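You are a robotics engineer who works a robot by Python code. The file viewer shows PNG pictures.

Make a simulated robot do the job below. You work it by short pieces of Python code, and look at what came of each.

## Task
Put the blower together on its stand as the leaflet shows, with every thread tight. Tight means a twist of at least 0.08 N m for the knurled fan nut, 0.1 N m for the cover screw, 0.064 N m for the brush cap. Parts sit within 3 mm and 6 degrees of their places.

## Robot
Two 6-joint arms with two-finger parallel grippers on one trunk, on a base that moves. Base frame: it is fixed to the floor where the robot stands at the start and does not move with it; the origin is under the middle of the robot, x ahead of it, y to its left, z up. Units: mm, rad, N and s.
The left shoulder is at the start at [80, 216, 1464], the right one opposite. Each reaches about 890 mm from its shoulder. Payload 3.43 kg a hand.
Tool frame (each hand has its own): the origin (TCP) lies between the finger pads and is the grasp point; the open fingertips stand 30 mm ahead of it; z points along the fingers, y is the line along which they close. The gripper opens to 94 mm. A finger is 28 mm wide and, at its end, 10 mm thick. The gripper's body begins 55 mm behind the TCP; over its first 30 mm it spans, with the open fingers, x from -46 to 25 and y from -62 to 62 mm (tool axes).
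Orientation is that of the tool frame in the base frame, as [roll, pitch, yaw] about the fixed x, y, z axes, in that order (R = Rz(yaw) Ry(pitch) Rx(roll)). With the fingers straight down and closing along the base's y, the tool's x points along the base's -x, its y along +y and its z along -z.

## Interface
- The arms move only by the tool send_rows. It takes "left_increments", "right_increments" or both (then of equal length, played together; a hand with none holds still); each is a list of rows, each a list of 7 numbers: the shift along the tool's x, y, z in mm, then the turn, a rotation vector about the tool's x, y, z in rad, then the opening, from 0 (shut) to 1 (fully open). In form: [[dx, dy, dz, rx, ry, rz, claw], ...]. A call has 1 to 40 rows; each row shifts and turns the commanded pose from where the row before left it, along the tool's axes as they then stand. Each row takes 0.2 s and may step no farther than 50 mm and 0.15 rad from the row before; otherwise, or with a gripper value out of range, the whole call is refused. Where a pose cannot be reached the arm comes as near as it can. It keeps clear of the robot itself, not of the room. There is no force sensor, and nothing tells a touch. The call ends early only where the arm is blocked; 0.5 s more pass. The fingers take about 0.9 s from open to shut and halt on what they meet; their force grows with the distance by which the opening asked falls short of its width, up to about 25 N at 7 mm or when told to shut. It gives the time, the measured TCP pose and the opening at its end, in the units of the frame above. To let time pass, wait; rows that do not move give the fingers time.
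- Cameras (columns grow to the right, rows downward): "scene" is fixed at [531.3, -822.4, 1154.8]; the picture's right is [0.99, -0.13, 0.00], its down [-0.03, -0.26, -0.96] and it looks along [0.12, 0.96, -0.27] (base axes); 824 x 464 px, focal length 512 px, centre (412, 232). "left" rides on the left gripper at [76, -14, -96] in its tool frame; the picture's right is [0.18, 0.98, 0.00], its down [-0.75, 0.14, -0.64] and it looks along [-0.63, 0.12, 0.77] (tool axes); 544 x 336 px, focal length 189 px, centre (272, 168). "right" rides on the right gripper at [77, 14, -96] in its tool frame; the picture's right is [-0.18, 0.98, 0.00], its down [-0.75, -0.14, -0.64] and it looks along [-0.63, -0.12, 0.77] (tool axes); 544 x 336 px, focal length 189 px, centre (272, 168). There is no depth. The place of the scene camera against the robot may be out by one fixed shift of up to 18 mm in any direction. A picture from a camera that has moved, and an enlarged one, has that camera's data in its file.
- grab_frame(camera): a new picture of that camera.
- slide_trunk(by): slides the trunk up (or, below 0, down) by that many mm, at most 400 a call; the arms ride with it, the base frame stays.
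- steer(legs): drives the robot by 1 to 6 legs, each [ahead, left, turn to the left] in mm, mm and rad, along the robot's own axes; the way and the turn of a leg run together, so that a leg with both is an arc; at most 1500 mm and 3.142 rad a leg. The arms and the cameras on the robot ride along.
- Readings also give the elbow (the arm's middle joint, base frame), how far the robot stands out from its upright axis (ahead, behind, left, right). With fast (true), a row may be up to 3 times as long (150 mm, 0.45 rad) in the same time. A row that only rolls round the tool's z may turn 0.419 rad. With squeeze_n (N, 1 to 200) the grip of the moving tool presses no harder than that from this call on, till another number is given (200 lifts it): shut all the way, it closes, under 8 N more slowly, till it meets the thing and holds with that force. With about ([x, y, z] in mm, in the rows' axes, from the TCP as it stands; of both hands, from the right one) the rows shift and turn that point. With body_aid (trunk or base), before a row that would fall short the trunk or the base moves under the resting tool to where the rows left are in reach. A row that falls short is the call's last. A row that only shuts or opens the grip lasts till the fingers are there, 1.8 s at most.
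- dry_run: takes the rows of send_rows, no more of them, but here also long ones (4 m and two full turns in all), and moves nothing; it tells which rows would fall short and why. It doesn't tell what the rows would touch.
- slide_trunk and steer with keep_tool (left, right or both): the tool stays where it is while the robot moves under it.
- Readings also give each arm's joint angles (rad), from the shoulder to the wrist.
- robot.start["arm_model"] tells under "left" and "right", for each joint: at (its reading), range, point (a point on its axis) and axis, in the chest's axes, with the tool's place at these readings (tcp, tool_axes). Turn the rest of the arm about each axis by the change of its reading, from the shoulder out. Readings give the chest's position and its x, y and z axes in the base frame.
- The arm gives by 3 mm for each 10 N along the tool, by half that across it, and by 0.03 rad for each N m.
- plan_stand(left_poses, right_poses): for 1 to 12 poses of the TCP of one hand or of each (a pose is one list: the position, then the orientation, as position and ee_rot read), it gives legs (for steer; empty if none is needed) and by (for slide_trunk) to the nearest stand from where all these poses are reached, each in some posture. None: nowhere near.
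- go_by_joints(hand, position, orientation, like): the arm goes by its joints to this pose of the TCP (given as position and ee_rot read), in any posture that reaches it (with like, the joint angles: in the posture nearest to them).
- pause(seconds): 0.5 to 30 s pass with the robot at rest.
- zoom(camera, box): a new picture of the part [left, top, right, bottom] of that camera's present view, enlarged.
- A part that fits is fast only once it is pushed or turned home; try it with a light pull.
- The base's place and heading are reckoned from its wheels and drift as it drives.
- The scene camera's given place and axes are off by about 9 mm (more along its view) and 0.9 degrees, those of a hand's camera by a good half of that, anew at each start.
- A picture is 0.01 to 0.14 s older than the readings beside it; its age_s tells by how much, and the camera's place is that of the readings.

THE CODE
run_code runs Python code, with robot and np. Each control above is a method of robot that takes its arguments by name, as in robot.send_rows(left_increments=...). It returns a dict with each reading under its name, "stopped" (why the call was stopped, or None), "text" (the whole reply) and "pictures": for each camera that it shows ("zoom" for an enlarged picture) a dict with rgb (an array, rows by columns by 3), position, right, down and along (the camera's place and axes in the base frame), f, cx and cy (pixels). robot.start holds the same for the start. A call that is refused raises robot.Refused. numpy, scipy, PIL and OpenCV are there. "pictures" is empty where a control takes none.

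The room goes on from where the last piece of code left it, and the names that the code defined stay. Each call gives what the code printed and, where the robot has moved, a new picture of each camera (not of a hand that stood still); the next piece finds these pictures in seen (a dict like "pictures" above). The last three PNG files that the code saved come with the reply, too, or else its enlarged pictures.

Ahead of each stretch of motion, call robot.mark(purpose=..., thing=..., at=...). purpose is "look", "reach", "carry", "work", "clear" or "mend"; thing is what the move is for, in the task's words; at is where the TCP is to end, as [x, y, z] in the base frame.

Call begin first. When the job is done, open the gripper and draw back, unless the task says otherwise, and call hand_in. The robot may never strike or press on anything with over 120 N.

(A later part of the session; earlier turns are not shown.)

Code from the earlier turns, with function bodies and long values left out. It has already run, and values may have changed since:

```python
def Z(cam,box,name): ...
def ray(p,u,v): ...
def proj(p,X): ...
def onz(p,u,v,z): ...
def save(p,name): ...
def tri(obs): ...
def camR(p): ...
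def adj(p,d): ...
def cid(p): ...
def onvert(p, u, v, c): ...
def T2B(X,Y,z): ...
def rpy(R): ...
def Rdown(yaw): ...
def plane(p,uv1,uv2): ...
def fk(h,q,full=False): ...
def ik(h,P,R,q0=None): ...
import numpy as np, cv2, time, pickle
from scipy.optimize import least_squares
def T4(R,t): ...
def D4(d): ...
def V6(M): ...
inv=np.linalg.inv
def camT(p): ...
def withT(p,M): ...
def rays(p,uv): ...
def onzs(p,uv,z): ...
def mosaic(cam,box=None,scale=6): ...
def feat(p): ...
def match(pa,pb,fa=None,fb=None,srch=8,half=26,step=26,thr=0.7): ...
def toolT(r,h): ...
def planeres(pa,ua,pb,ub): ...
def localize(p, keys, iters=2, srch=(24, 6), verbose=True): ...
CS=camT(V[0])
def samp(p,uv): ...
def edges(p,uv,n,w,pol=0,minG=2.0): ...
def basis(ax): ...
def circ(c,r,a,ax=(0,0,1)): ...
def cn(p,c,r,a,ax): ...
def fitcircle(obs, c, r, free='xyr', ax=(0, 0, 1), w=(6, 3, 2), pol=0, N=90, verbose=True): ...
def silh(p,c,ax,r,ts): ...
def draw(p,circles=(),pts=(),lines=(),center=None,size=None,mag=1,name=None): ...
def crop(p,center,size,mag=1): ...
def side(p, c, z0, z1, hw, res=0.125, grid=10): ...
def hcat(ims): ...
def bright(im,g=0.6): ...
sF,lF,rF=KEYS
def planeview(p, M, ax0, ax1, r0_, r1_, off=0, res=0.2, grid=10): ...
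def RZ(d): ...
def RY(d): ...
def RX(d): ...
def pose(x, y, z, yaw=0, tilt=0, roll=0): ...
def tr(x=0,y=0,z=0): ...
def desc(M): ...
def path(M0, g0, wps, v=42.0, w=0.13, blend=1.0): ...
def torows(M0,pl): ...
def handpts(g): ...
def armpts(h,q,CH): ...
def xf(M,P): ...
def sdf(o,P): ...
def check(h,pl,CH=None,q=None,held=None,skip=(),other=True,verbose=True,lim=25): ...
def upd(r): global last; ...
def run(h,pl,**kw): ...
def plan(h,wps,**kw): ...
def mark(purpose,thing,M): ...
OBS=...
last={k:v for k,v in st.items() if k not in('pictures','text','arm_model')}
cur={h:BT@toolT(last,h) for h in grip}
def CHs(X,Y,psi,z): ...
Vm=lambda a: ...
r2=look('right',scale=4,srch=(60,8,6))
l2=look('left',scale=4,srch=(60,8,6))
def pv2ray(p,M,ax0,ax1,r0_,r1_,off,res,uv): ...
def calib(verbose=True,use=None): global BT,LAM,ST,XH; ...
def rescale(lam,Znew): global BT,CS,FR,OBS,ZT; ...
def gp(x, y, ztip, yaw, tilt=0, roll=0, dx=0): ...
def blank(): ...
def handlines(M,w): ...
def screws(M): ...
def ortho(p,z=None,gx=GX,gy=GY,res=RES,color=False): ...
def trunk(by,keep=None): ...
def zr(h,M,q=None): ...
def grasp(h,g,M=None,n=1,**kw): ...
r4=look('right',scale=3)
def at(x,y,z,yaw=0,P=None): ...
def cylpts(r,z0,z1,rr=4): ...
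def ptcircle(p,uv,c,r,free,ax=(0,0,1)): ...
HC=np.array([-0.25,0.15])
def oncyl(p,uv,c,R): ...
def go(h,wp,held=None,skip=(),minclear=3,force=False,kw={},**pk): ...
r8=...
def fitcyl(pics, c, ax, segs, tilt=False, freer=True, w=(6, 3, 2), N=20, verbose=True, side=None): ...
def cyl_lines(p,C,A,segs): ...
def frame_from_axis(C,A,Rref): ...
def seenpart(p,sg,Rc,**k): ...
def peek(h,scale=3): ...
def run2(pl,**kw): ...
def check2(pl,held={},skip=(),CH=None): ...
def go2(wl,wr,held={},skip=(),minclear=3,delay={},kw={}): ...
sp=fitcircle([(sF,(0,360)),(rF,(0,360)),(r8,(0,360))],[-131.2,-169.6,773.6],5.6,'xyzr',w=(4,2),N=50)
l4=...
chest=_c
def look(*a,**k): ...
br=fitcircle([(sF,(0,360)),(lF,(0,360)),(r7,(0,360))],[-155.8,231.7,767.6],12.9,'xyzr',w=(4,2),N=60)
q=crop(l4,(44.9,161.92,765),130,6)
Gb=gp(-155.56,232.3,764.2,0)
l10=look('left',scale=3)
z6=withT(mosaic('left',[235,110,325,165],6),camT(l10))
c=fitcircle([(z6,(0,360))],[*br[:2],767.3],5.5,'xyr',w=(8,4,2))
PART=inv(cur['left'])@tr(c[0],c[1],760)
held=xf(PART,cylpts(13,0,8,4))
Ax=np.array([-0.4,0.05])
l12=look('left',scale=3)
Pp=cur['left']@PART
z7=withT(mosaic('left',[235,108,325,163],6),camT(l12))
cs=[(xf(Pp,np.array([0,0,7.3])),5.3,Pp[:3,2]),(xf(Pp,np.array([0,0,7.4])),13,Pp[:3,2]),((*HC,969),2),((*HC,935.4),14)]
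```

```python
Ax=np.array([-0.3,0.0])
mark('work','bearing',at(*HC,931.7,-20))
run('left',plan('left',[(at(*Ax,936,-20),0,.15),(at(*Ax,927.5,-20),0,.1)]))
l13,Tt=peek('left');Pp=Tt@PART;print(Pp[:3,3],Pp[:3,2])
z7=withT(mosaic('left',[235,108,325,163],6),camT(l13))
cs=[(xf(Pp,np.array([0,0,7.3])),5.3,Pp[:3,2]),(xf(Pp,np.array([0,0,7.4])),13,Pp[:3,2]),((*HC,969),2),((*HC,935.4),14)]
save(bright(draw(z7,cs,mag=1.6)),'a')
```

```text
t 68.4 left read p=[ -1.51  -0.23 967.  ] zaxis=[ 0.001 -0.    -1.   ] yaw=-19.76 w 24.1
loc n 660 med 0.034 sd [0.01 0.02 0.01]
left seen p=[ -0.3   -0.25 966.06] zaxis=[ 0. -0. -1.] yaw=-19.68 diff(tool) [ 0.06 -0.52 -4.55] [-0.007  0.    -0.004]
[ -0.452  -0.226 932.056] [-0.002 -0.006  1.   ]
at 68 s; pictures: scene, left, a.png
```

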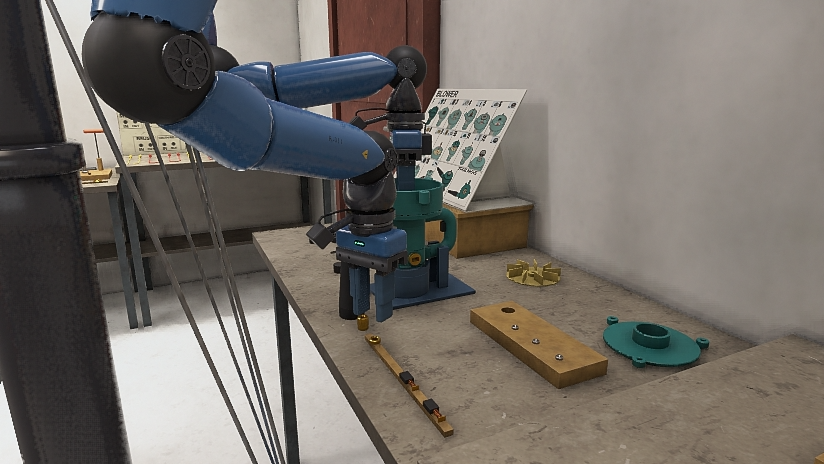

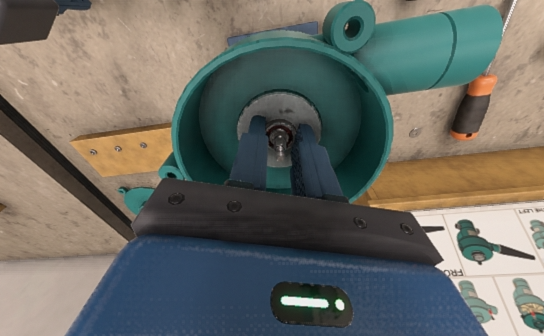

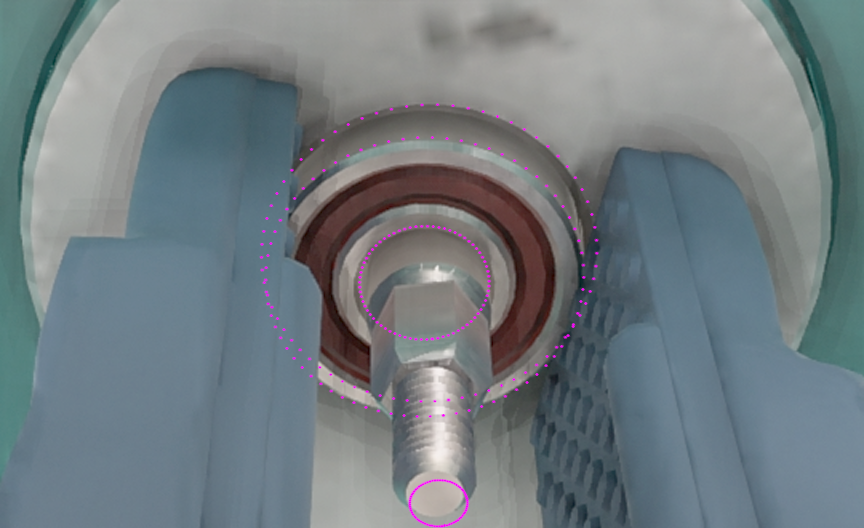

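```python
run('left',plan('left',[(at(*Ax,923.5,-20),0,.1)]))
l14,Tt=peek('left');Pp=Tt@PART;print(Pp[:3,3],Pp[:3,2])
z7=withT(mosaic('left',[235,108,325,163],6),camT(l14))
cs=[(xf(Pp,np.array([0,0,7.3])),5.3,Pp[:3,2]),(xf(Pp,np.array([0,0,7.4])),13,Pp[:3,2]),((*HC,969),2),((*HC,935.4),14)]
save(bright(draw(z7,cs,mag=1.6)),'a')
```

```text
t 69.1 left read p=[ -1.54  -0.32 967.  ] zaxis=[ 0.001 -0.    -1.   ] yaw=-19.76 w 24.1
loc n 665 med 0.038 sd [0.01 0.02 0.01]
left seen p=[ -0.3   -0.31 966.05] zaxis=[ 0.001  0.    -1.   ] yaw=-19.68 diff(tool) [ 0.04 -0.6  -8.54] [-0.007  0.    -0.004]
[ -0.446  -0.272 932.045] [-0.002 -0.007  1.   ]
at 69 s; pictures: scene, a.png
```

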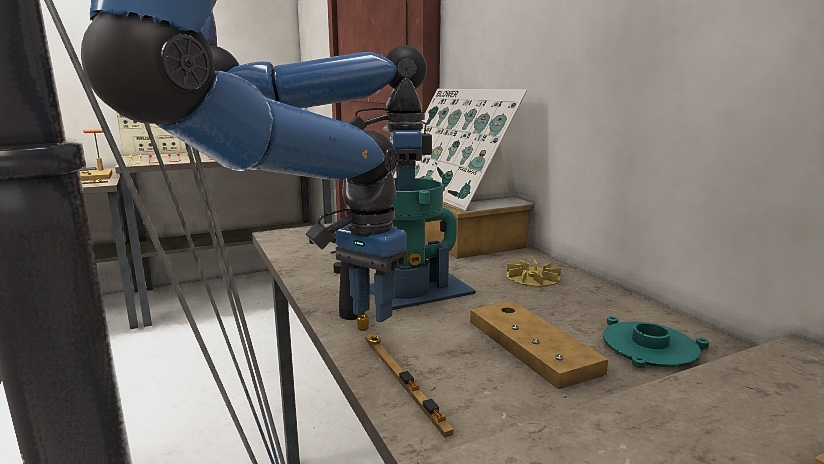

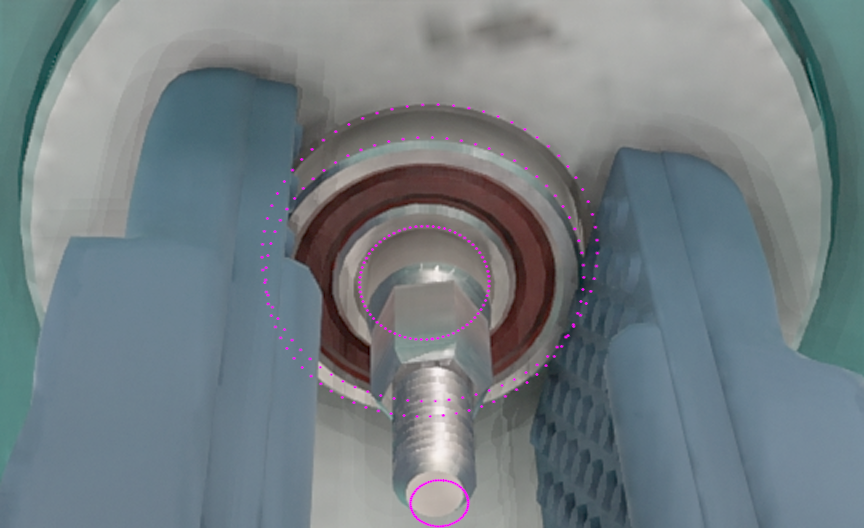

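```python
r22=look('right',scale=5,box=(0,0,544,230))
sp=fitcircle([(sF,(0,360)),(r22,(0,360)),(r8,(0,360))],sp[:3],sp[3],'xyzr',w=(4,2),N=50)
save(hcat([draw(r22,[(sp[:3],sp[3]),((*sp[:2],773),8.3)],center=sp[:3],size=(200,160),mag=3),side(sF,sp[:2],758,782,14,res=0.05)]),'a')
print(onz(r22,*proj(r22,np.array([-130,-150,768.])),768))
```

```text
loc n 958 med 0.036 sd [0.01 0.01 0.  ]
right seen p=[-133.04 -170.13  843.24] zaxis=[ 0.004  0.005 -1.   ] yaw=29.86 diff(tool) [1.85 1.06 0.76] [-0.002 -0.005  0.002]
circle [-130.78 -170.26  773.4     5.47] n 123 med 0.4
[-130. -150.  768.]
at 69 s; pictures: a.png
```

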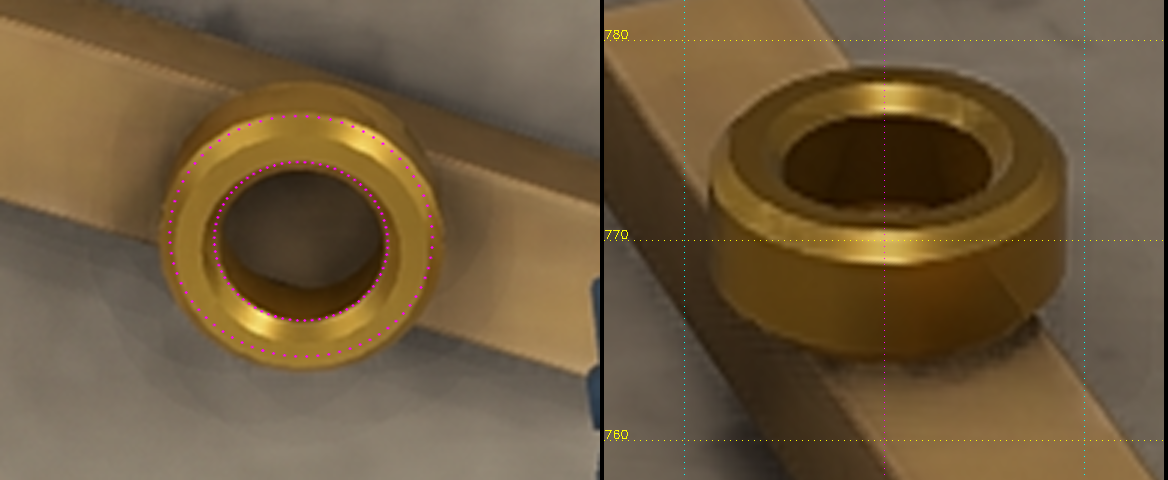

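```python
mark('clear','bearing',pose(120,235,1060))
run('left',[(at(*Ax,928,-20),0),(at(*Ax,932,-20),0),(at(*Ax,932.2,-20),0.4)])
Gsp=gp(-130.7,-170.3,769.2,30)
mark('reach','spacer',Gsp)
r=go2([(at(*Ax,988,-20),.4,.8),(pose(60,130,1045,-3),.36),(pose(118,235,1062,10),.34)],[(tr(0,0,10)@Gsp,.34,.6),(Gsp,.34,.25)],skip=('floor','tube','handle','shaft','strip'))
if r:
    r23=look('right',scale=3);print(V6(inv(Gsp)@cur['right']))
    save(draw(r23,[(sp[:3],sp[3])],center=sp[:3],size=(300,200),mag=2),'a')
```

```text
t 70.2 left read p=[ -1.31  -0.29 967.1 ] zaxis=[-0.004 -0.003 -1.   ] yaw=-19.76 w 38.1
left rows 10 unreach [] q_end [-0.1   0.53  0.    1.33  0.   -1.86  0.  ] maxdq 0.09 
  near {}
right rows 10 unreach [] q_end [-0.29 -0.36  0.    1.56 -0.   -1.19  0.04] maxdq 0.08 
  near {('hand', 'table'): (8.2, 4)}
arms apart 109.0 0
t 73.1 left read p=[ 118.72  234.73 1062.06] zaxis=[-0.002  0.006 -1.   ] yaw=9.88 w 32.4
t 73.1 right read p=[-129.07 -170.8   798.83] zaxis=[-0.004 -0.003 -1.   ] yaw=29.82 w 32.5
loc n 605 med 0.034 sd [0.01 0.01 0.  ]
right seen p=[-129.38 -171.02  799.09] zaxis=[-0.002 -0.003 -1.   ] yaw=29.86 diff(tool) [-0.78 -1.29  0.11] [0.002 0.004 0.002]
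[-0.779 -1.287  0.111  0.002  0.004  0.002]
at 73 s; pictures: scene, right, left, a.png
```

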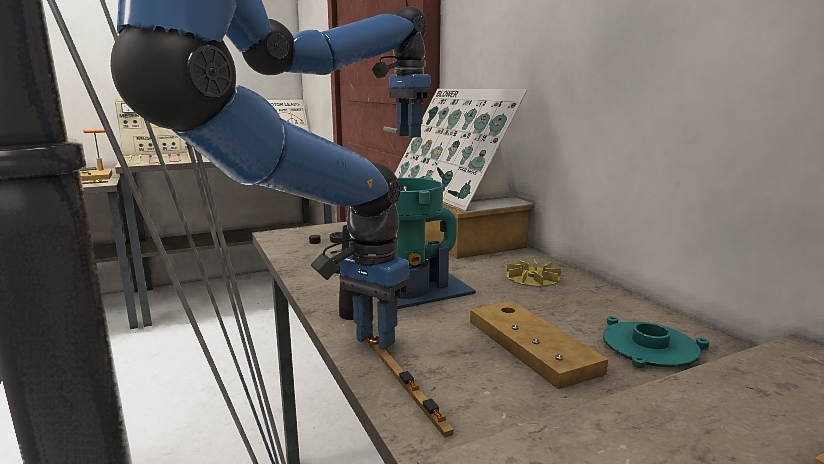

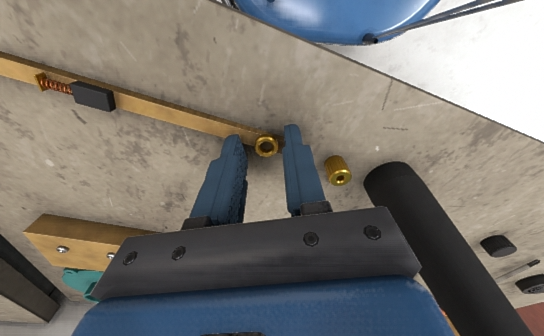

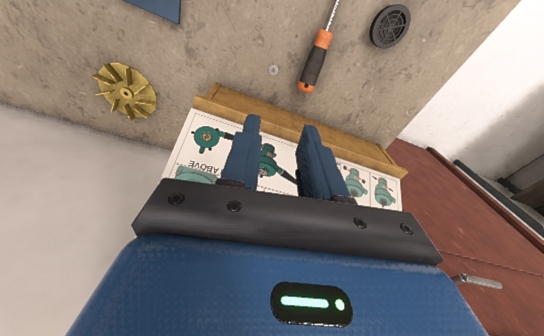

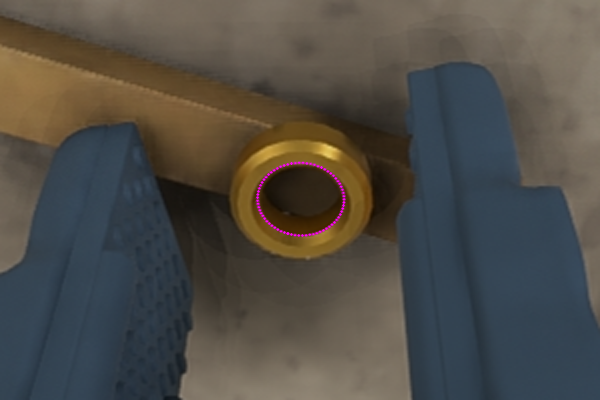

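```python
def part_way(h,M,k=0.7):
    d=V6(inv(cur[h])@M);cur[h]=cur[h]@D4(d*(1-k))   # book part of the error as already made up
    return M
grasp('right',0.0,part_way('right',Gsp))
r24=look('right',scale=3)
z6=withT(mosaic('right',[222,118,312,173],6),camT(r24))
c=fitcircle([(z6,(0,360))],sp[:3],5.4,'xyr',w=(8,4,2))
PART=inv(cur['right'])@tr(c[0],c[1],768);print(PART[:3,3])
held=xf(PART,cylpts(9,0,6.3,3))
mark('carry','spacer',at(*HC,940.2,11))
if 15<last['right_grip_width']<20:
    r=go('right',[(at(-130,-170,810,0),0,.6),(at(-105,-155,940,2),0),(at(-72,-115,994,5),0),(at(*HC,990,11),0),(at(*Ax,974,11),0,.5)],held=held,skip=('table','strip'))
    if r:
        r25=look('right',scale=3);Pp=cur['right']@PART;print(Pp)
        z7=withT(mosaic('right',[222,105,312,160],6),camT(r25))
        cs=[(xf(Pp,np.array([0,0,5.4])),5.4,Pp[:3,2]),((*Ax,968.5),2),((*Ax,939.5),13)]
        save(bright(draw(z7,cs,mag=1.6)),'a')
```

```text
t 74.0 right read p=[-130.11 -170.78  800.13] zaxis=[-0.004 -0.003 -1.   ] yaw=29.82 w 16.7
loc n 611 med 0.035 sd [0.01 0.01 0.  ]
right seen p=[-130.59 -170.33  798.74] zaxis=[-0.003 -0.003 -1.   ] yaw=29.86 diff(tool) [-0.08 -0.08  0.46] [0.002 0.004 0.003]
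circle [-130.6  -170.31  773.4     5.26] n 82 med 0.11
[-0.12   0.079 30.735]
right rows 13 unreach [] q_end [-0.48  0.13  0.    1.74 -0.   -1.87  0.04] maxdq 0.13 
  near {('hand', 'rim'): (18.8, 9), ('held', 'rim'): (22.3, 8), ('hand', 'shaft'): (7.7, 12), ('held', 'shaft'): (5.0, 12)}
t 77.0 right read p=[  -0.      1.09 1006.29] zaxis=[ 0.002  0.003 -1.   ] yaw=40.87 w 16.5
loc n 1794 med 0.035 sd [0.01 0.01 0.  ]
right seen p=[  -0.36    0.65 1006.25] zaxis=[ 0.002  0.002 -1.   ] yaw=40.94 diff(tool) [-0.37  0.55 -1.52] [-0.002 -0.007 -0.001]
[[  0.981  -0.192  -0.004  -0.258]
 [  0.192   0.981  -0.006   0.845]
 [  0.005   0.005   1.    975.514]
 [  0.      0.      0.      1.   ]]
at 77 s; pictures: scene, right, a.png
```

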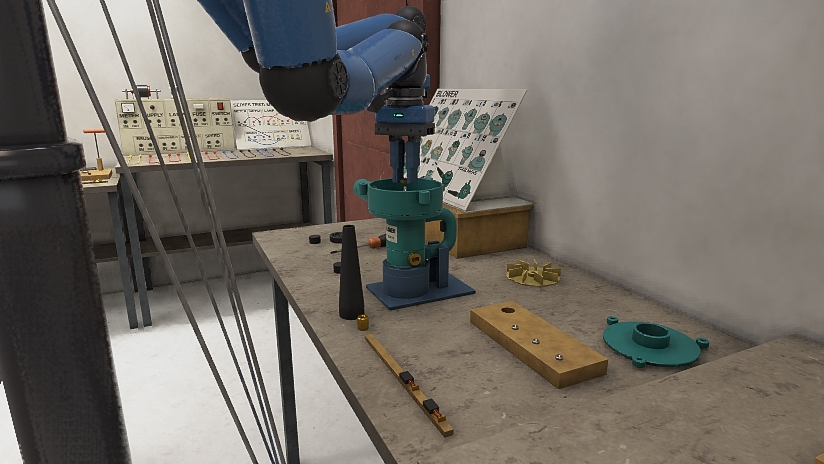

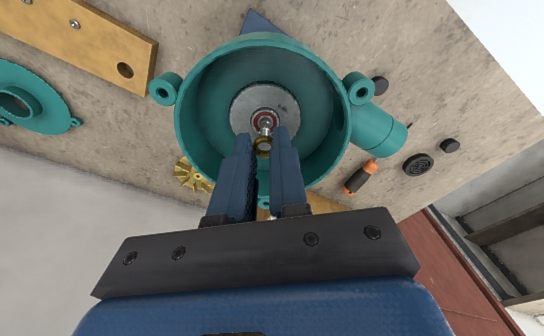

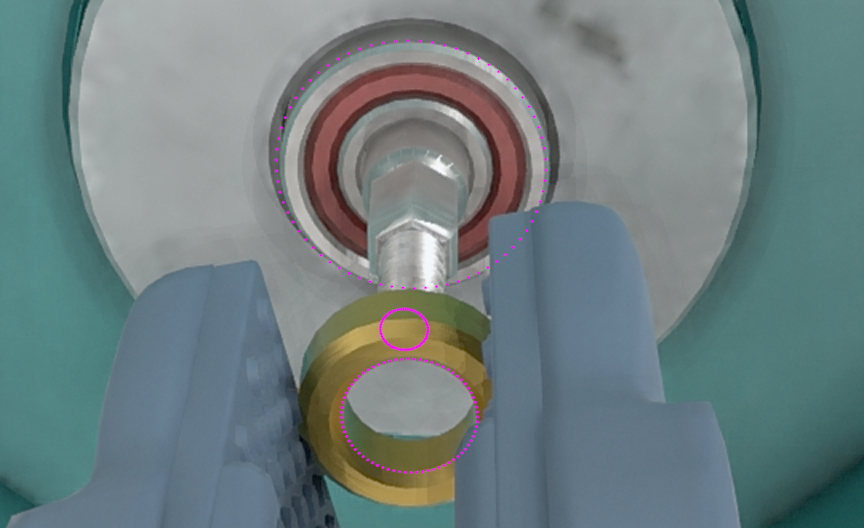

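```python
c=fitcircle([(z7,(130,310))],[*Ax,940],10.5,'xyr',w=(8,4,2))
Ax=np.array([-0.5,0.25])
run('right',plan('right',[(at(*Ax,968,11),0,.15),(at(*Ax,947.5,11),0,.2)]))
r26=look('right',scale=3);Pp=cur['right']@PART;print(Pp[:3,3],Pp[:3,2])
z7=withT(mosaic('right',[222,118,312,173],6),camT(r26))
cs=[(xf(Pp,np.array([0,0,5.4])),5.4,Pp[:3,2]),((*Ax,968.5),2),((*Ax,939.5),13)]
save(bright(draw(z7,cs,mag=1.6)),'a')
```

```text
circle [ -0.31   0.42 940.    11.31] n 90 med 0.07
t 78.5 right read p=[ -1.19   0.73 977.5 ] zaxis=[-0.005 -0.009 -1.   ] yaw=40.88 w 16.5
loc n 1606 med 0.034 sd [0.01 0.01 0.  ]
right seen p=[ -1.15   0.17 977.32] zaxis=[-0.003 -0.007 -1.   ] yaw=40.92 diff(tool) [0.54 0.39 0.91] [ 0.002  0.003 -0.001]
[ -1.189   0.094 946.588] [0.001 0.003 1.   ]
at 79 s; pictures: scene, right, a.png
```

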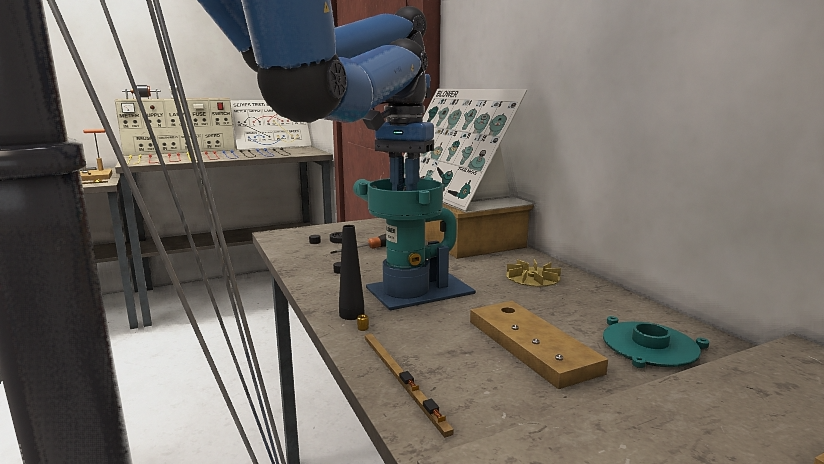

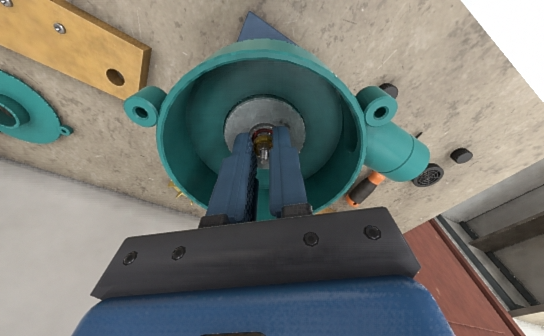

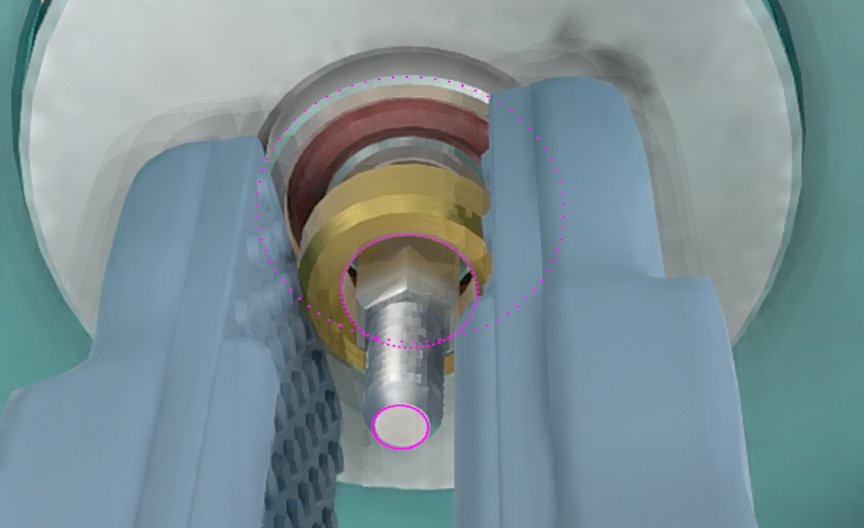

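```python
mark('work','spacer',at(*HC,940.2,11))
part_way('right',at(*Ax,946.6,11))
run('right',plan('right',[(at(*Ax,945.5,11),0,.1),(at(*Ax,936.3,11),0,.12)]))
r27,Tt=peek('right');Pp=Tt@PART;print(Pp[:3,3],Pp[:3,2])
z7=withT(mosaic('right',[222,118,312,173],6),camT(r27))
cs=[(xf(Pp,np.array([0,0,5.4])),5.4,Pp[:3,2]),((*Ax,968.5),2),((*Ax,939.5),13)]
save(bright(draw(z7,cs,mag=1.6)),'a')
```

```text
t 79.7 right read p=[  0.29   0.77 970.19] zaxis=[-0.003 -0.005 -1.   ] yaw=40.93 w 16.5
loc n 1518 med 0.033 sd [0.01 0.01 0.  ]
right seen p=[ -0.45   0.53 970.58] zaxis=[-0.001 -0.006 -1.   ] yaw=40.92 diff(tool) [-0.21  0.2  -3.54] [ 0.002  0.001 -0.001]
[ -0.451   0.484 939.842] [-0.     0.002  1.   ]
at 80 s; pictures: scene, right, a.png
```

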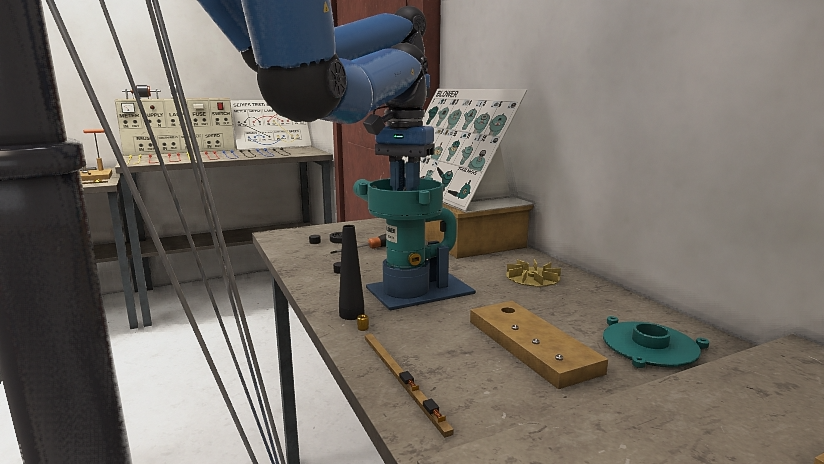

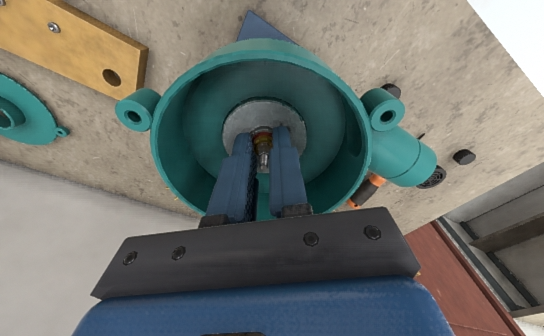

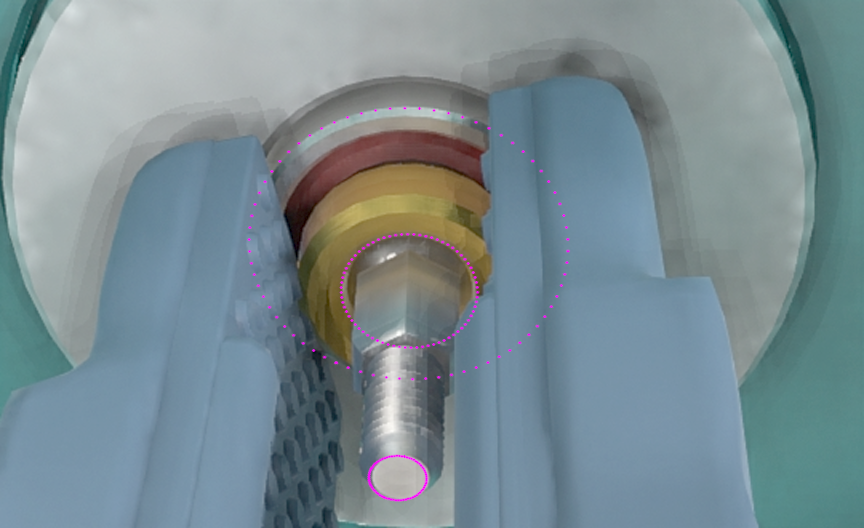

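```python
mark('clear','spacer',at(*Ax,990,11))
run('right',[(at(*Ax,939.5,11),0),(at(*Ax,939.9,11),0.3)])
run('right',plan('right',[(at(*Ax,988,11),0.33,.7)]))
r28=look('right',scale=3)
zh=withT(mosaic('right',[218,90,308,145],6),camT(r28))
def top(p,c,z,hw,res):
    return ortho(p,z=z,gx=(c[0]-hw,c[0]+hw),gy=(c[1]-hw,c[1]+hw),res=res)[0][::-1,::-1].copy()
def toppt(c,hw,res,uv): return np.array([c[0]+hw-res-uv[1]*res,c[1]+hw-res-uv[0]*res])
save(hcat([bright(crop(zh,(0,0,952),(200,240),4)['rgb']),bright(top(zh,Ax,955.8,10,0.025))]),'a')
FC=(283,-47)
save(hcat([top(r2,FC,768,62,0.16),top(r4,FC,768,62,0.16)]),'b')
```

```text
t 80.6 right read p=[ -0.75   0.16 970.4 ] zaxis=[-0.003 -0.005 -1.   ] yaw=40.93 w 28.7
t 82.3 right read p=[   0.08    0.34 1017.29] zaxis=[-0.003 -0.005 -1.   ] yaw=40.93 w 35.4
loc n 1808 med 0.035 sd [0.01 0.01 0.  ]
right seen p=[  -0.43    0.21 1018.52] zaxis=[-0.002 -0.006 -1.   ] yaw=40.92 diff(tool) [-0.02 -0.05  0.22] [ 0.002  0.001 -0.001]
at 82 s; pictures: scene, right, a.png, b.png
```

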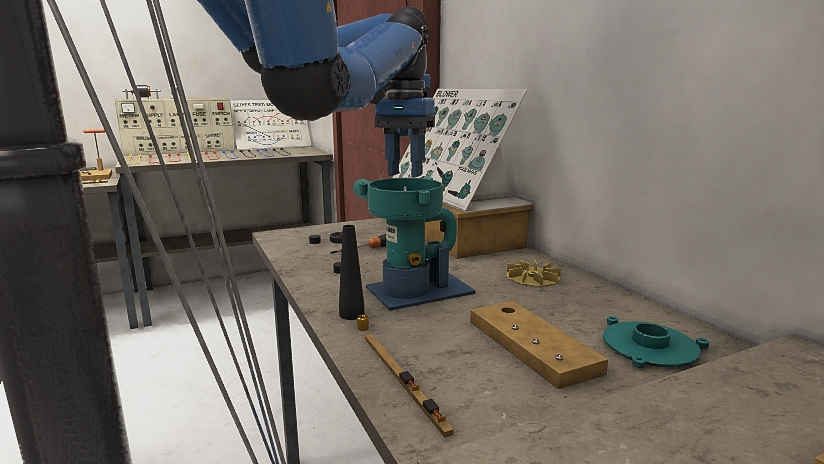

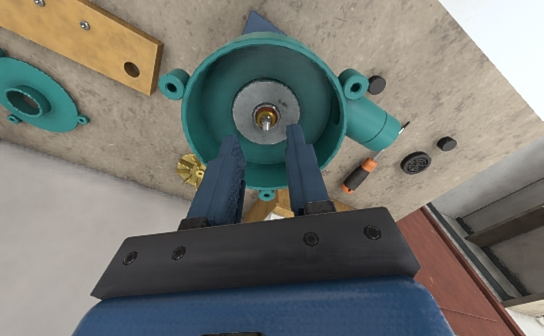

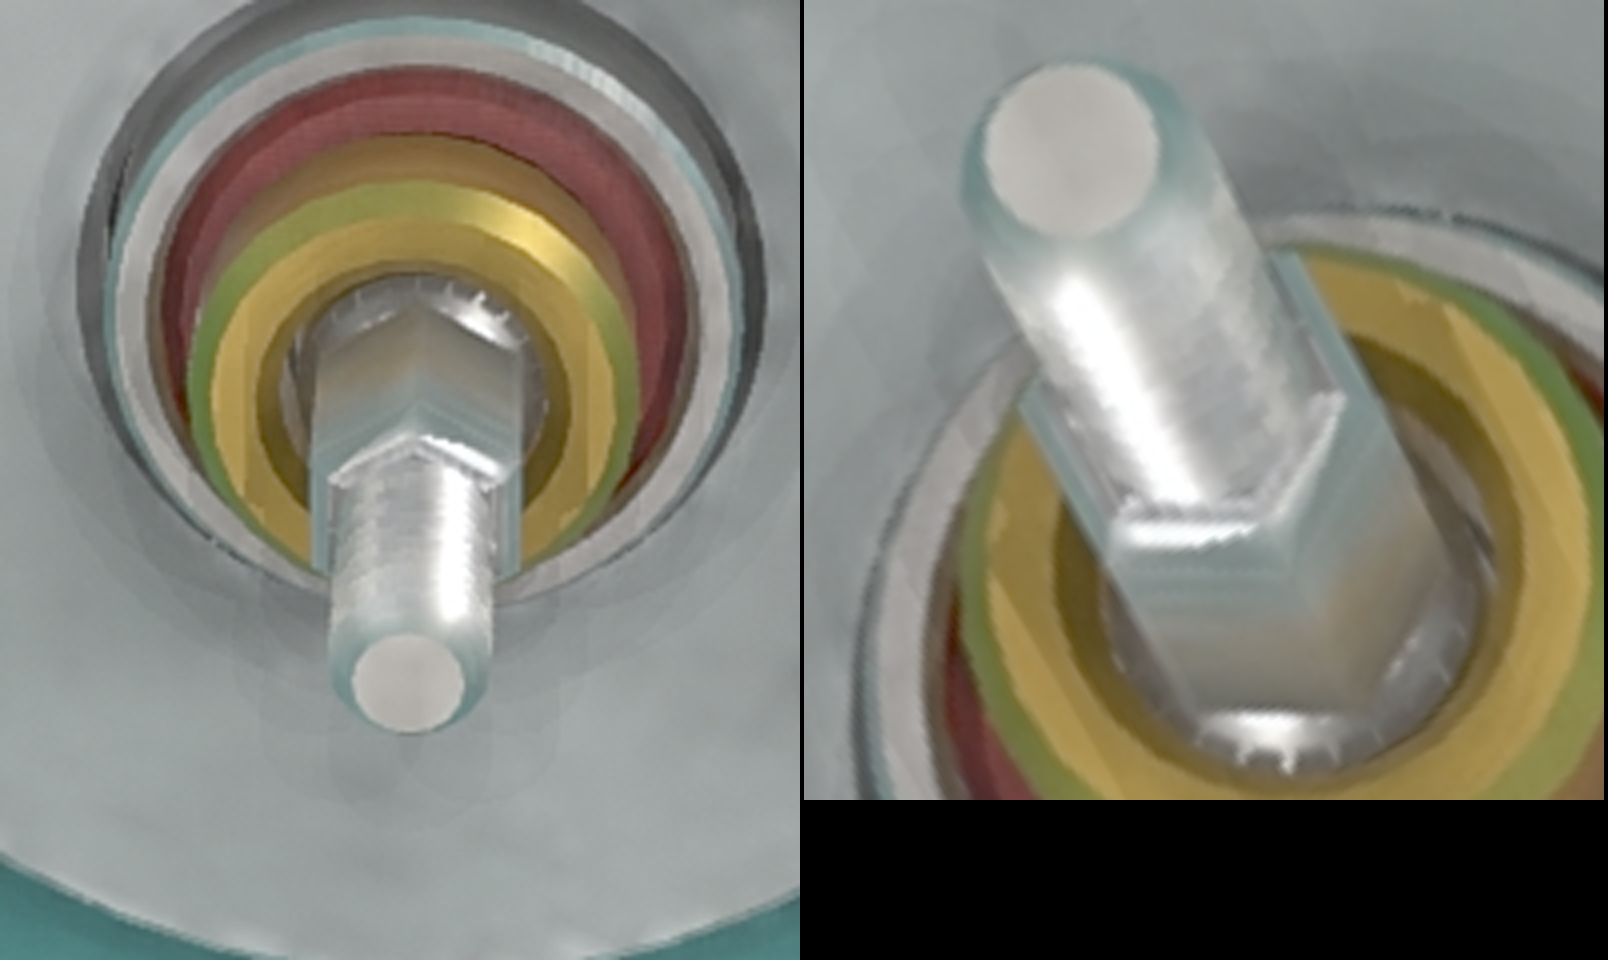

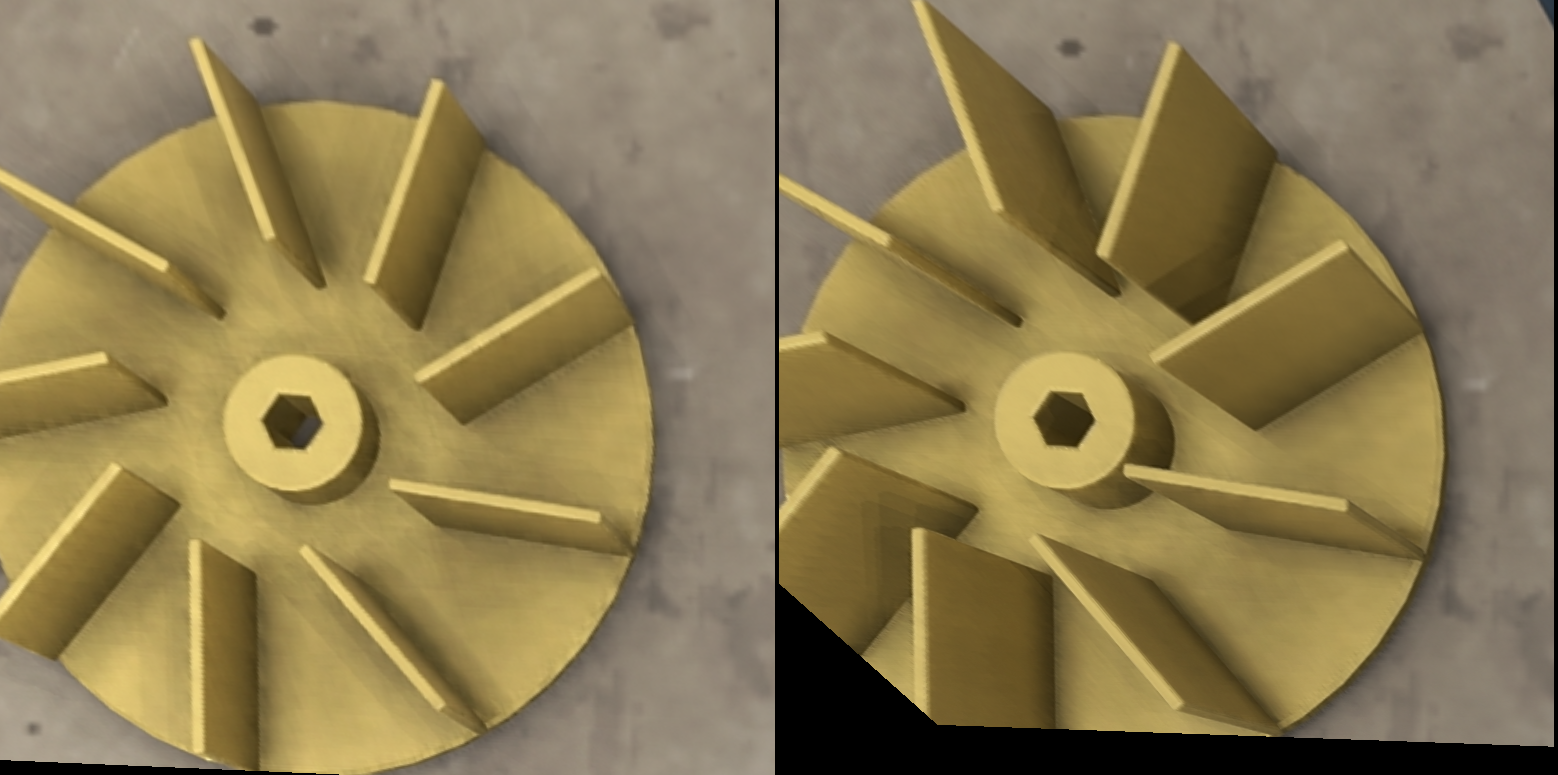

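```python
hb=fitcircle([(r2,(-20,160)),(r4,(-20,160)),(sF,(30,200))],[277,-32.5,769.5],11,'xyzr',w=(6,3,2),N=50)
def top2z(p,c,z,hw,res,uv,z2):
    P=np.r_[toppt(c,hw,res,uv),z];d=P-p['position'];return p['position']+d*(z2-p['position'][2])/d[2]
inner=[(323,287),(222,317),(166,402),(180,503),(257,575),(437,525),(463,423),(418,329)]
Pin=np.array([top2z(r2,FC,768,62,.16,uv,762.0)[:2] for uv in inner])-hb[:2]
print(np.linalg.norm(Pin,axis=1),np.degrees(np.arctan2(Pin[:,1],Pin[:,0]))%40)
tops=[((268,238),(997-779,210)),((369,280),(1102-779,254)),((419,379),(1153-779,358)),((391,485),(1126-779,471)),((303,548),(1034-779,538)),((195,541),(918-779,530)),((118,466),(835-779,451)),((107,358),(826-779,337)),((168,268),(890-779,242))]
PT=[]
for a_,b_ in tops:
    X,res=tri([(r2,proj(r2,np.r_[toppt(FC,62,.16,a_),768])),(r4,proj(r4,np.r_[toppt(FC,62,.16,b_),768]))]);PT.append(X)
PT=np.array(PT);print(PT[:,2],PT[:,:2].mean(0));Q=PT[:,:2]-hb[:2]
print(np.linalg.norm(Q,axis=1),np.degrees(np.arctan2(Q[:,1],Q[:,0]))%40)
A_=top2z(r2,FC,768,62,.16,(195,541),PT[:,2].mean());B_=top2z(r2,FC,768,62,.16,(198,755),PT[:,2].mean())
print('dir',np.degrees(np.arctan2(*(B_-A_)[1::-1])),'rad',np.degrees(np.arctan2(*(A_[:2]-hb[:2])[::-1])),np.linalg.norm(B_[:2]-hb[:2]))
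```

```text
circle [276.49 -32.71 770.13  10.71] n 150 med 0.16
[25.144 25.227 25.04  24.152 23.772 24.201 24.373 24.853] [36.868 36.739 35.285 34.73  36.747 35.551 36.921 37.283]
[780.425 780.811 781.307 780.609 780.354 780.759 781.053 780.56  780.648] [276.551 -32.968]
[24.534 24.688 25.072 24.474 24.139 24.237 23.947 24.055 24.122] [36.748 36.234 35.54  36.321 36.16  36.461 36.958 35.673 35.153]
dir -179.1968407481898 rad 156.44572038776082 55.893410616514224
at 82 s; pictures: none, as the robot has not moved
```

```python
FC=np.array([276.6,-32.85]);BA0=36.1
def bladepts(a0):
    P=[]
    for k in range(9):
        a=np.radians(a0+40*k);d=a+np.radians(24.3);e=np.array([np.cos(d),np.sin(d)]);n=np.array([-e[1],e[0]])
        for s_ in np.arange(-0.4,12,0.5):
            for t_ in(-.9,0,.9): P.append(24.3*np.array([np.cos(a),np.sin(a)])+e*s_+n*t_)
    return np.array(P)
BP=bladepts(BA0)
def fclear(yaw,dx,w):
    Q=BP@RZ(yaw)[:2,:2];Q=Q-[dx,0]
    d=np.stack([abs(Q[:,0])-14,abs(abs(Q[:,1])-(w/2+5))-5],1)
    return (np.linalg.norm(np.maximum(d,0),axis=1)+np.minimum(d.max(1),0)).min()
for w_ in (24,24.5,25,26):
    res=sorted([(round(fclear(y,dx,w_),2),y,dx) for y in np.arange(5,45,.5) for dx in np.arange(-7,7.1,.25)],reverse=True)
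    print(w_,res[:6])
for y in (16,20,26,36): print(y,zr('right',gp(*FC,763,y)),zr('right',gp(*FC,800,y)))
print(zr('left',gp(128,235,760.3,10)))
```

```text
24 [(np.float64(0.4), np.float64(36.5), np.float64(3.25)), (np.float64(0.4), np.float64(16.5), np.float64(-3.25)), (np.float64(0.35), np.float64(36.0), np.float64(3.25)), (np.float64(0.35), np.float64(16.0), np.float64(-3.25)), (np.float64(0.24), np.float64(36.5), np.float64(3.5)), (np.float64(0.24), np.float64(16.5), np.float64(-3.5))]
24.5 [(np.float64(0.4), np.float64(36.5), np.float64(3.25)), (np.float64(0.4), np.float64(16.5), np.float64(-3.25)), (np.float64(0.35), np.float64(36.0), np.float64(3.25)), (np.float64(0.35), np.float64(16.0), np.float64(-3.25)), (np.float64(0.24), np.float64(36.5), np.float64(3.5)), (np.float64(0.24), np.float64(16.5), np.float64(-3.5))]
25 [(np.float64(0.4), np.float64(36.5), np.float64(3.25)), (np.float64(0.4), np.float64(16.5), np.float64(-3.25)), (np.float64(0.35), np.float64(36.0), np.float64(3.25)), (np.float64(0.35), np.float64(16.0), np.float64(-3.25)), (np.float64(0.24), np.float64(36.5), np.float64(3.5)), (np.float64(0.24), np.float64(16.5), np.float64(-3.5))]
26 [(np.float64(0.16), np.float64(37.0), np.float64(3.5)), (np.float64(0.16), np.float64(37.0), np.float64(3.25)), (np.float64(0.16), np.float64(17.0), np.float64(-3.25)), (np.float64(0.16), np.float64(17.0), np.float64(-3.5)), (np.float64(0.13), np.float64(36.5), np.float64(3.5)), (np.float64(0.13), np.float64(36.5), np.float64(3.25))]
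16 (1088, 1298) (1128, 1338)
20 (1088, 1298) (1128, 1338)
26 (1088, 1298) (1128, 1338)
36 (1088, 1298) (1128, 1338)
(1178, 1408)
at 82 s; pictures: none, as the robot has not moved
```

```python
a=np.radians(BA0-40);dB=BA0-40+24.3
eB=np.array([np.cos(np.radians(dB)),np.sin(np.radians(dB))]);PB=24.3*np.array([np.cos(a),np.sin(a)])
for u in (10,12,14,16):
    c=PB+eB*u
    out=[]
    for w_ in (7,8,9,10):
        Q=(BP-c)@RZ(dB)[:2,:2];Q=Q[abs(Q[:,1])>1.5]
        d=np.stack([abs(Q[:,0])-16.5,abs(abs(Q[:,1])-(w_/2+5))-5],1)
        out.append((np.linalg.norm(np.maximum(d,0),axis=1)+np.minimum(d.max(1),0)).min().round(1))
    print(u,out)
Gf=gp(*(FC+PB+eB*16),766,dB,10);print(desc(Gf),zr('right',Gf))
OBS['fan']=('c',*FC,55.5,760,781)
hov=tr(0,0,60+217)@Gf
pl=plan('right',[(pose(120,-20,1045,32,5),.2),(hov,.1)])
check('right',pl)
CHn=tr(0,0,-217)@chest()
for k in (0.5,1):
    check('right',[(tr(0,0,-217*k)@hov,.1)],CH=tr(0,0,-217*k)@chest(),other=False,lim=60)
check('right',path(tr(0,0,60)@Gf,.1,[(Gf,.1)]),CH=CHn,other=False,lim=60,skip=('fan',))
check('left',path(tr(0,0,-217)@cur['left'],.3,[(gp(128,235,760,10),.3)]),CH=CHn,other=False,lim=60)
```

```text
10 [np.float64(1.2), np.float64(0.8), np.float64(0.4), np.float64(0.1)]
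12 [np.float64(2.1), np.float64(1.6), np.float64(1.1), np.float64(0.6)]
14 [np.float64(2.1), np.float64(1.6), np.float64(1.1), np.float64(0.6)]
16 [np.float64(2.1), np.float64(1.6), np.float64(1.1), np.float64(0.6)]
p=[310.96 -30.74 795.54] zaxis=[ 0.163  0.06  -0.985] yaw=20.40 (1008, 1298)
right rows 10 unreach [] q_end [-0.11  0.83  0.    0.82 -0.   -1.47  0.03] maxdq 0.19 
  near {('hand', 'shaft'): (22.2, 0), ('hand', 'rim'): (23.9, 1)}
right rows 1 unreach [] q_end [-0.11  0.83  0.    0.82 -0.   -1.47  0.03] maxdq 0 
  near {('hand', 'wall'): (38.0, 0)}
right rows 1 unreach [] q_end [-0.11  0.83  0.    0.82 -0.   -1.47  0.03] maxdq 0 
  near {('hand', 'wall'): (38.0, 0), ('hand', 'fan'): (42.2, 0), ('arm', 'rim'): (53.7, 0), ('arm', 'lug2'): (52.1, 0)}
right rows 4 unreach [] q_end [-0.11  0.89  0.    0.5  -0.   -1.21  0.03] maxdq 0.16 
  near {('hand', 'table'): (3.2, 3), ('hand', 'wall'): (38.0, 0), ('arm', 'rim'): (49.5, 1), ('arm', 'lug2'): (49.9, 1)}
left rows 4 unreach [] q_end [-0.1   0.55  0.    1.12  0.   -1.67  0.01] maxdq 0.09 
  near {('hand', 'table'): (-1.0, 3), ('hand', 'box'): (16.3, 3), ('hand', 'leaflet'): (17.4, 3), ('arm', 'outlet'): (41.0, 3), ('arm', 'leaflet'): (31.4, 3)}
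at 82 s; pictures: none, as the robot has not moved
```

```python
Gf=gp(*(FC+PB+eB*18.5),766,dB,10)
hov=tr(0,0,45+217)@Gf
mark('reach','fan',Gf)
r=go('right',[(pose(120,-20,1042,32,5),.2),(hov,.09)])
if r:
    trunk(-217)
    r29=look('right',scale=3);l15=look('left',scale=3)
    zw=withT(mosaic('left',[235,70,325,140],6),camT(l15))
    ws=fitcircle([(zw,(0,360)),(l2,(0,360)),(rF,(0,360))],[128,234.8,761.3],9,'xyzr',w=(8,4,2),N=60)
    save(hcat([draw(zw,[(ws[:3],ws[3])],center=ws[:3],size=200,mag=3),draw(r29,[((*FC,770.1),11)],center=(*FC,770),size=(400,300),mag=2)]),'a')
```

```text
right rows 10 unreach [] q_end [-0.11  0.84  0.    0.73 -0.   -1.4   0.03] maxdq 0.21 
  near {('hand', 'shaft'): (22.1, 0), ('hand', 'rim'): (23.1, 1)}
t 84.9 right read p=[ 311.27  -30.41 1056.37] zaxis=[ 0.157  0.059 -0.986] yaw=20.26 w 8.7
trunk -217.0 [260.5, -117.2, 1291.1] [-622.0, 218.0]
loc n 301 med 0.066 sd [0.04 0.05 0.02]
right seen p=[312.91 -29.1  840.81] zaxis=[ 0.161  0.06  -0.985] yaw=20.39 diff(tool) [ 0.05  0.86 -0.28] [-0.     0.002  0.   ]
loc n 671 med 0.031 sd [0.01 0.01 0.  ]
left seen p=[117.96 234.99 846.85] zaxis=[-0.001  0.006 -1.   ] yaw=9.89 diff(tool) [ 0.04 -0.   -1.85] [-0.006  0.     0.002]
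circle [128.77 235.13 761.69   9.81] n 125 med 0.27
at 88 s; pictures: scene, right, left, a.png
```

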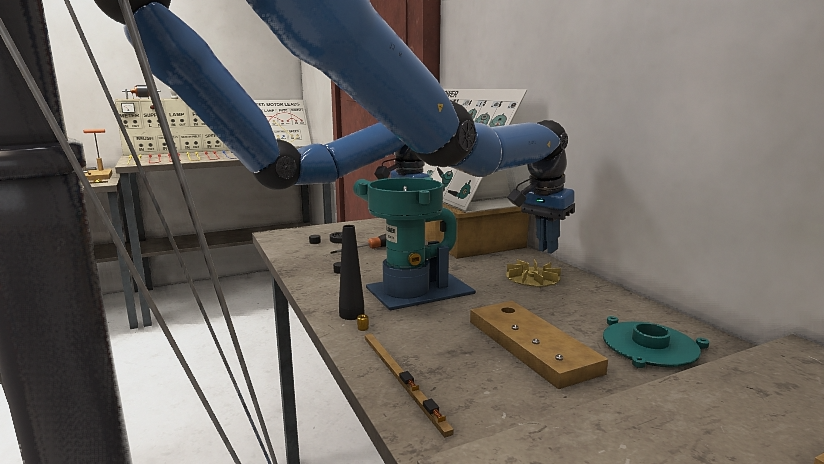

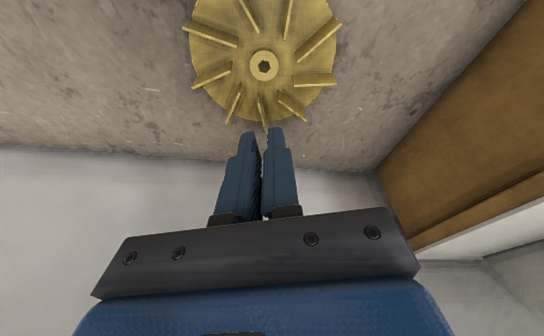

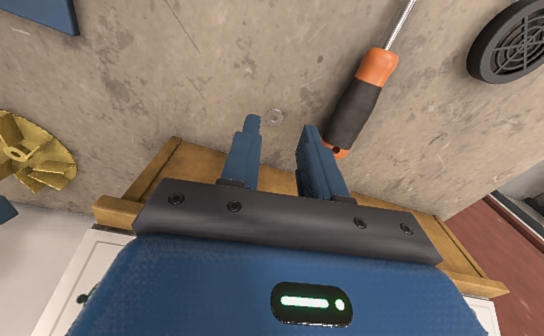

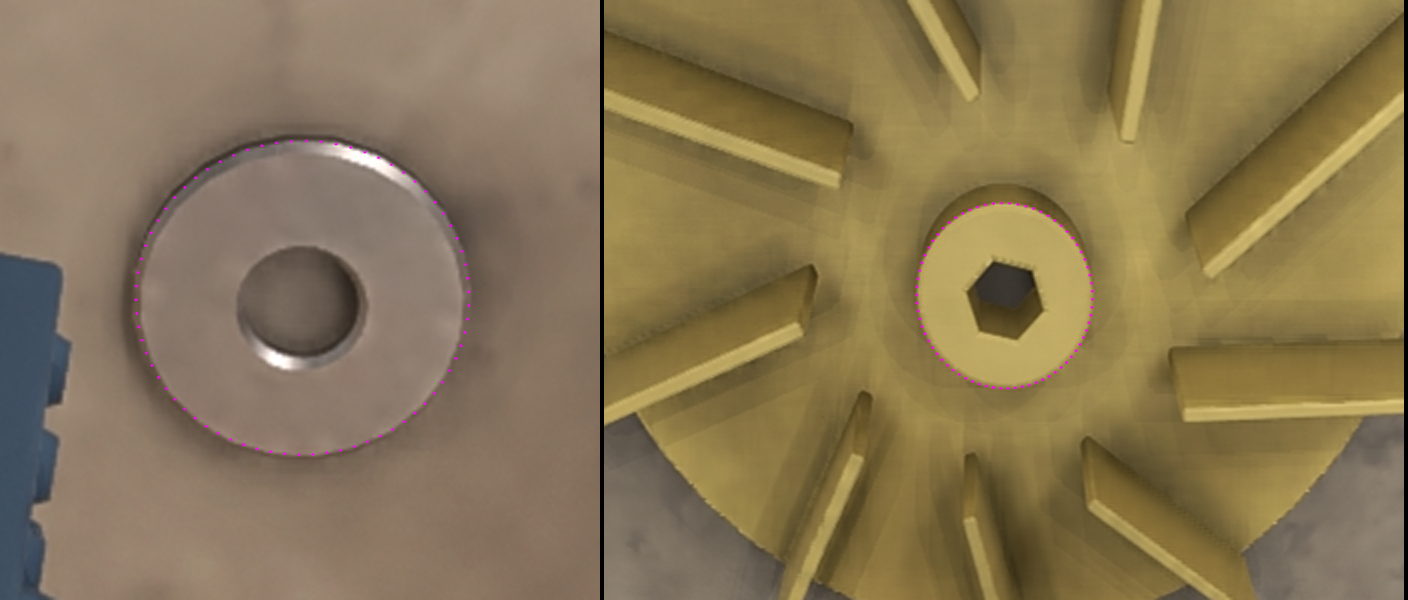

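```python
lib7=r'''
def fitlines(obs,model,x0,idx,w=(6,3,2),N=12,pol=0,verbose=True,scale=None):
    # model(x)-> list of (A,B) 3D segments ; obs: list of (pic, indices or None)
    x=np.array(x0,float);s_=np.linspace(.15,.85,N)
    def un(x,p,sel):
        L=model(x);L=L if sel is None else [L[i] for i in sel];U=[];Nn=[]
        for A,B in L:
            uv=proj(p,np.array(A)+np.outer(s_,np.array(B)-A));t=uv[-1]-uv[0];t/=np.linalg.norm(t);U.append(uv);Nn.append(np.tile([t[1],-t[0]],(N,1)))
        return np.vstack(U),np.vstack(Nn)
    for ww in w:
        E=[]
        for p,sel in obs:
            uv,n=un(x,p,sel);e,ok=edges(p,uv,n,ww,pol);E.append((p,sel,e,ok))
        def f(y):
            xx=x.copy();xx[idx]=y;o=[]
            for p,sel,e,ok in E:
                uv,n=un(xx,p,sel);o.append(((uv-e)*n).sum(1)[ok])
            return np.concatenate(o)
        s=least_squares(f,x[idx],loss='cauchy',f_scale=0.6);x[idx]=s.x
    if verbose: print('lines',x.round(2),'n',len(s.fun),'med',np.median(abs(s.fun)).round(2))
    return x
def hexm(x):
    P=[np.array([x[0]+x[4]/np.sqrt(3)*np.cos(a),x[1]+x[4]/np.sqrt(3)*np.sin(a),x[2]]) for a in np.radians(x[3]+30+60*np.arange(7))]
    return [(P[i],P[i+1]) for i in range(6)]
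'''
open('lib7.py','w').write(lib7);exec(lib7)
zf=withT(mosaic('right',[220,40,310,135],6),camT(r29))
hx=fitlines([(zf,None)],hexm,[*FC,770.1,-4,8.5],[0,1,3,4])
hs=fitlines([(zh,[2,3])],hexm,[*Ax,944.8,0.5,8],[3,4],w=(4,2))
bl=lambda x:[(np.r_[FC+PB+x[0]*np.array([-eB[1],eB[0]]),780.7]+np.r_[-eB[1],eB[0],0]*s_*.8,np.r_[FC+PB+eB*32+x[1]*np.array([-eB[1],eB[0]]),780.7]+np.r_[-eB[1],eB[0],0]*s_*.8) for s_ in(1,-1)]
xb=fitlines([(zf,None)],bl,[0,0],[0,1],w=(4,2))
save(hcat([draw(zf,lines=hexm(hx)+bl(xb),mag=1.4),bright(draw(zh,lines=hexm(hs)+hexm([*Ax,954.5,hs[3],hs[4]]),center=(0,0,952),size=(160,200),mag=4))]),'a')
```

```text
lines [276.67 -32.81 770.1   -4.16   8.62] n 72 med 0.07
lines [ -0.5    0.25 944.8    7.08   8.35] n 21 med 0.47
lines [-0.06  0.09] n 22 med 0.49
at 88 s; pictures: a.png
```

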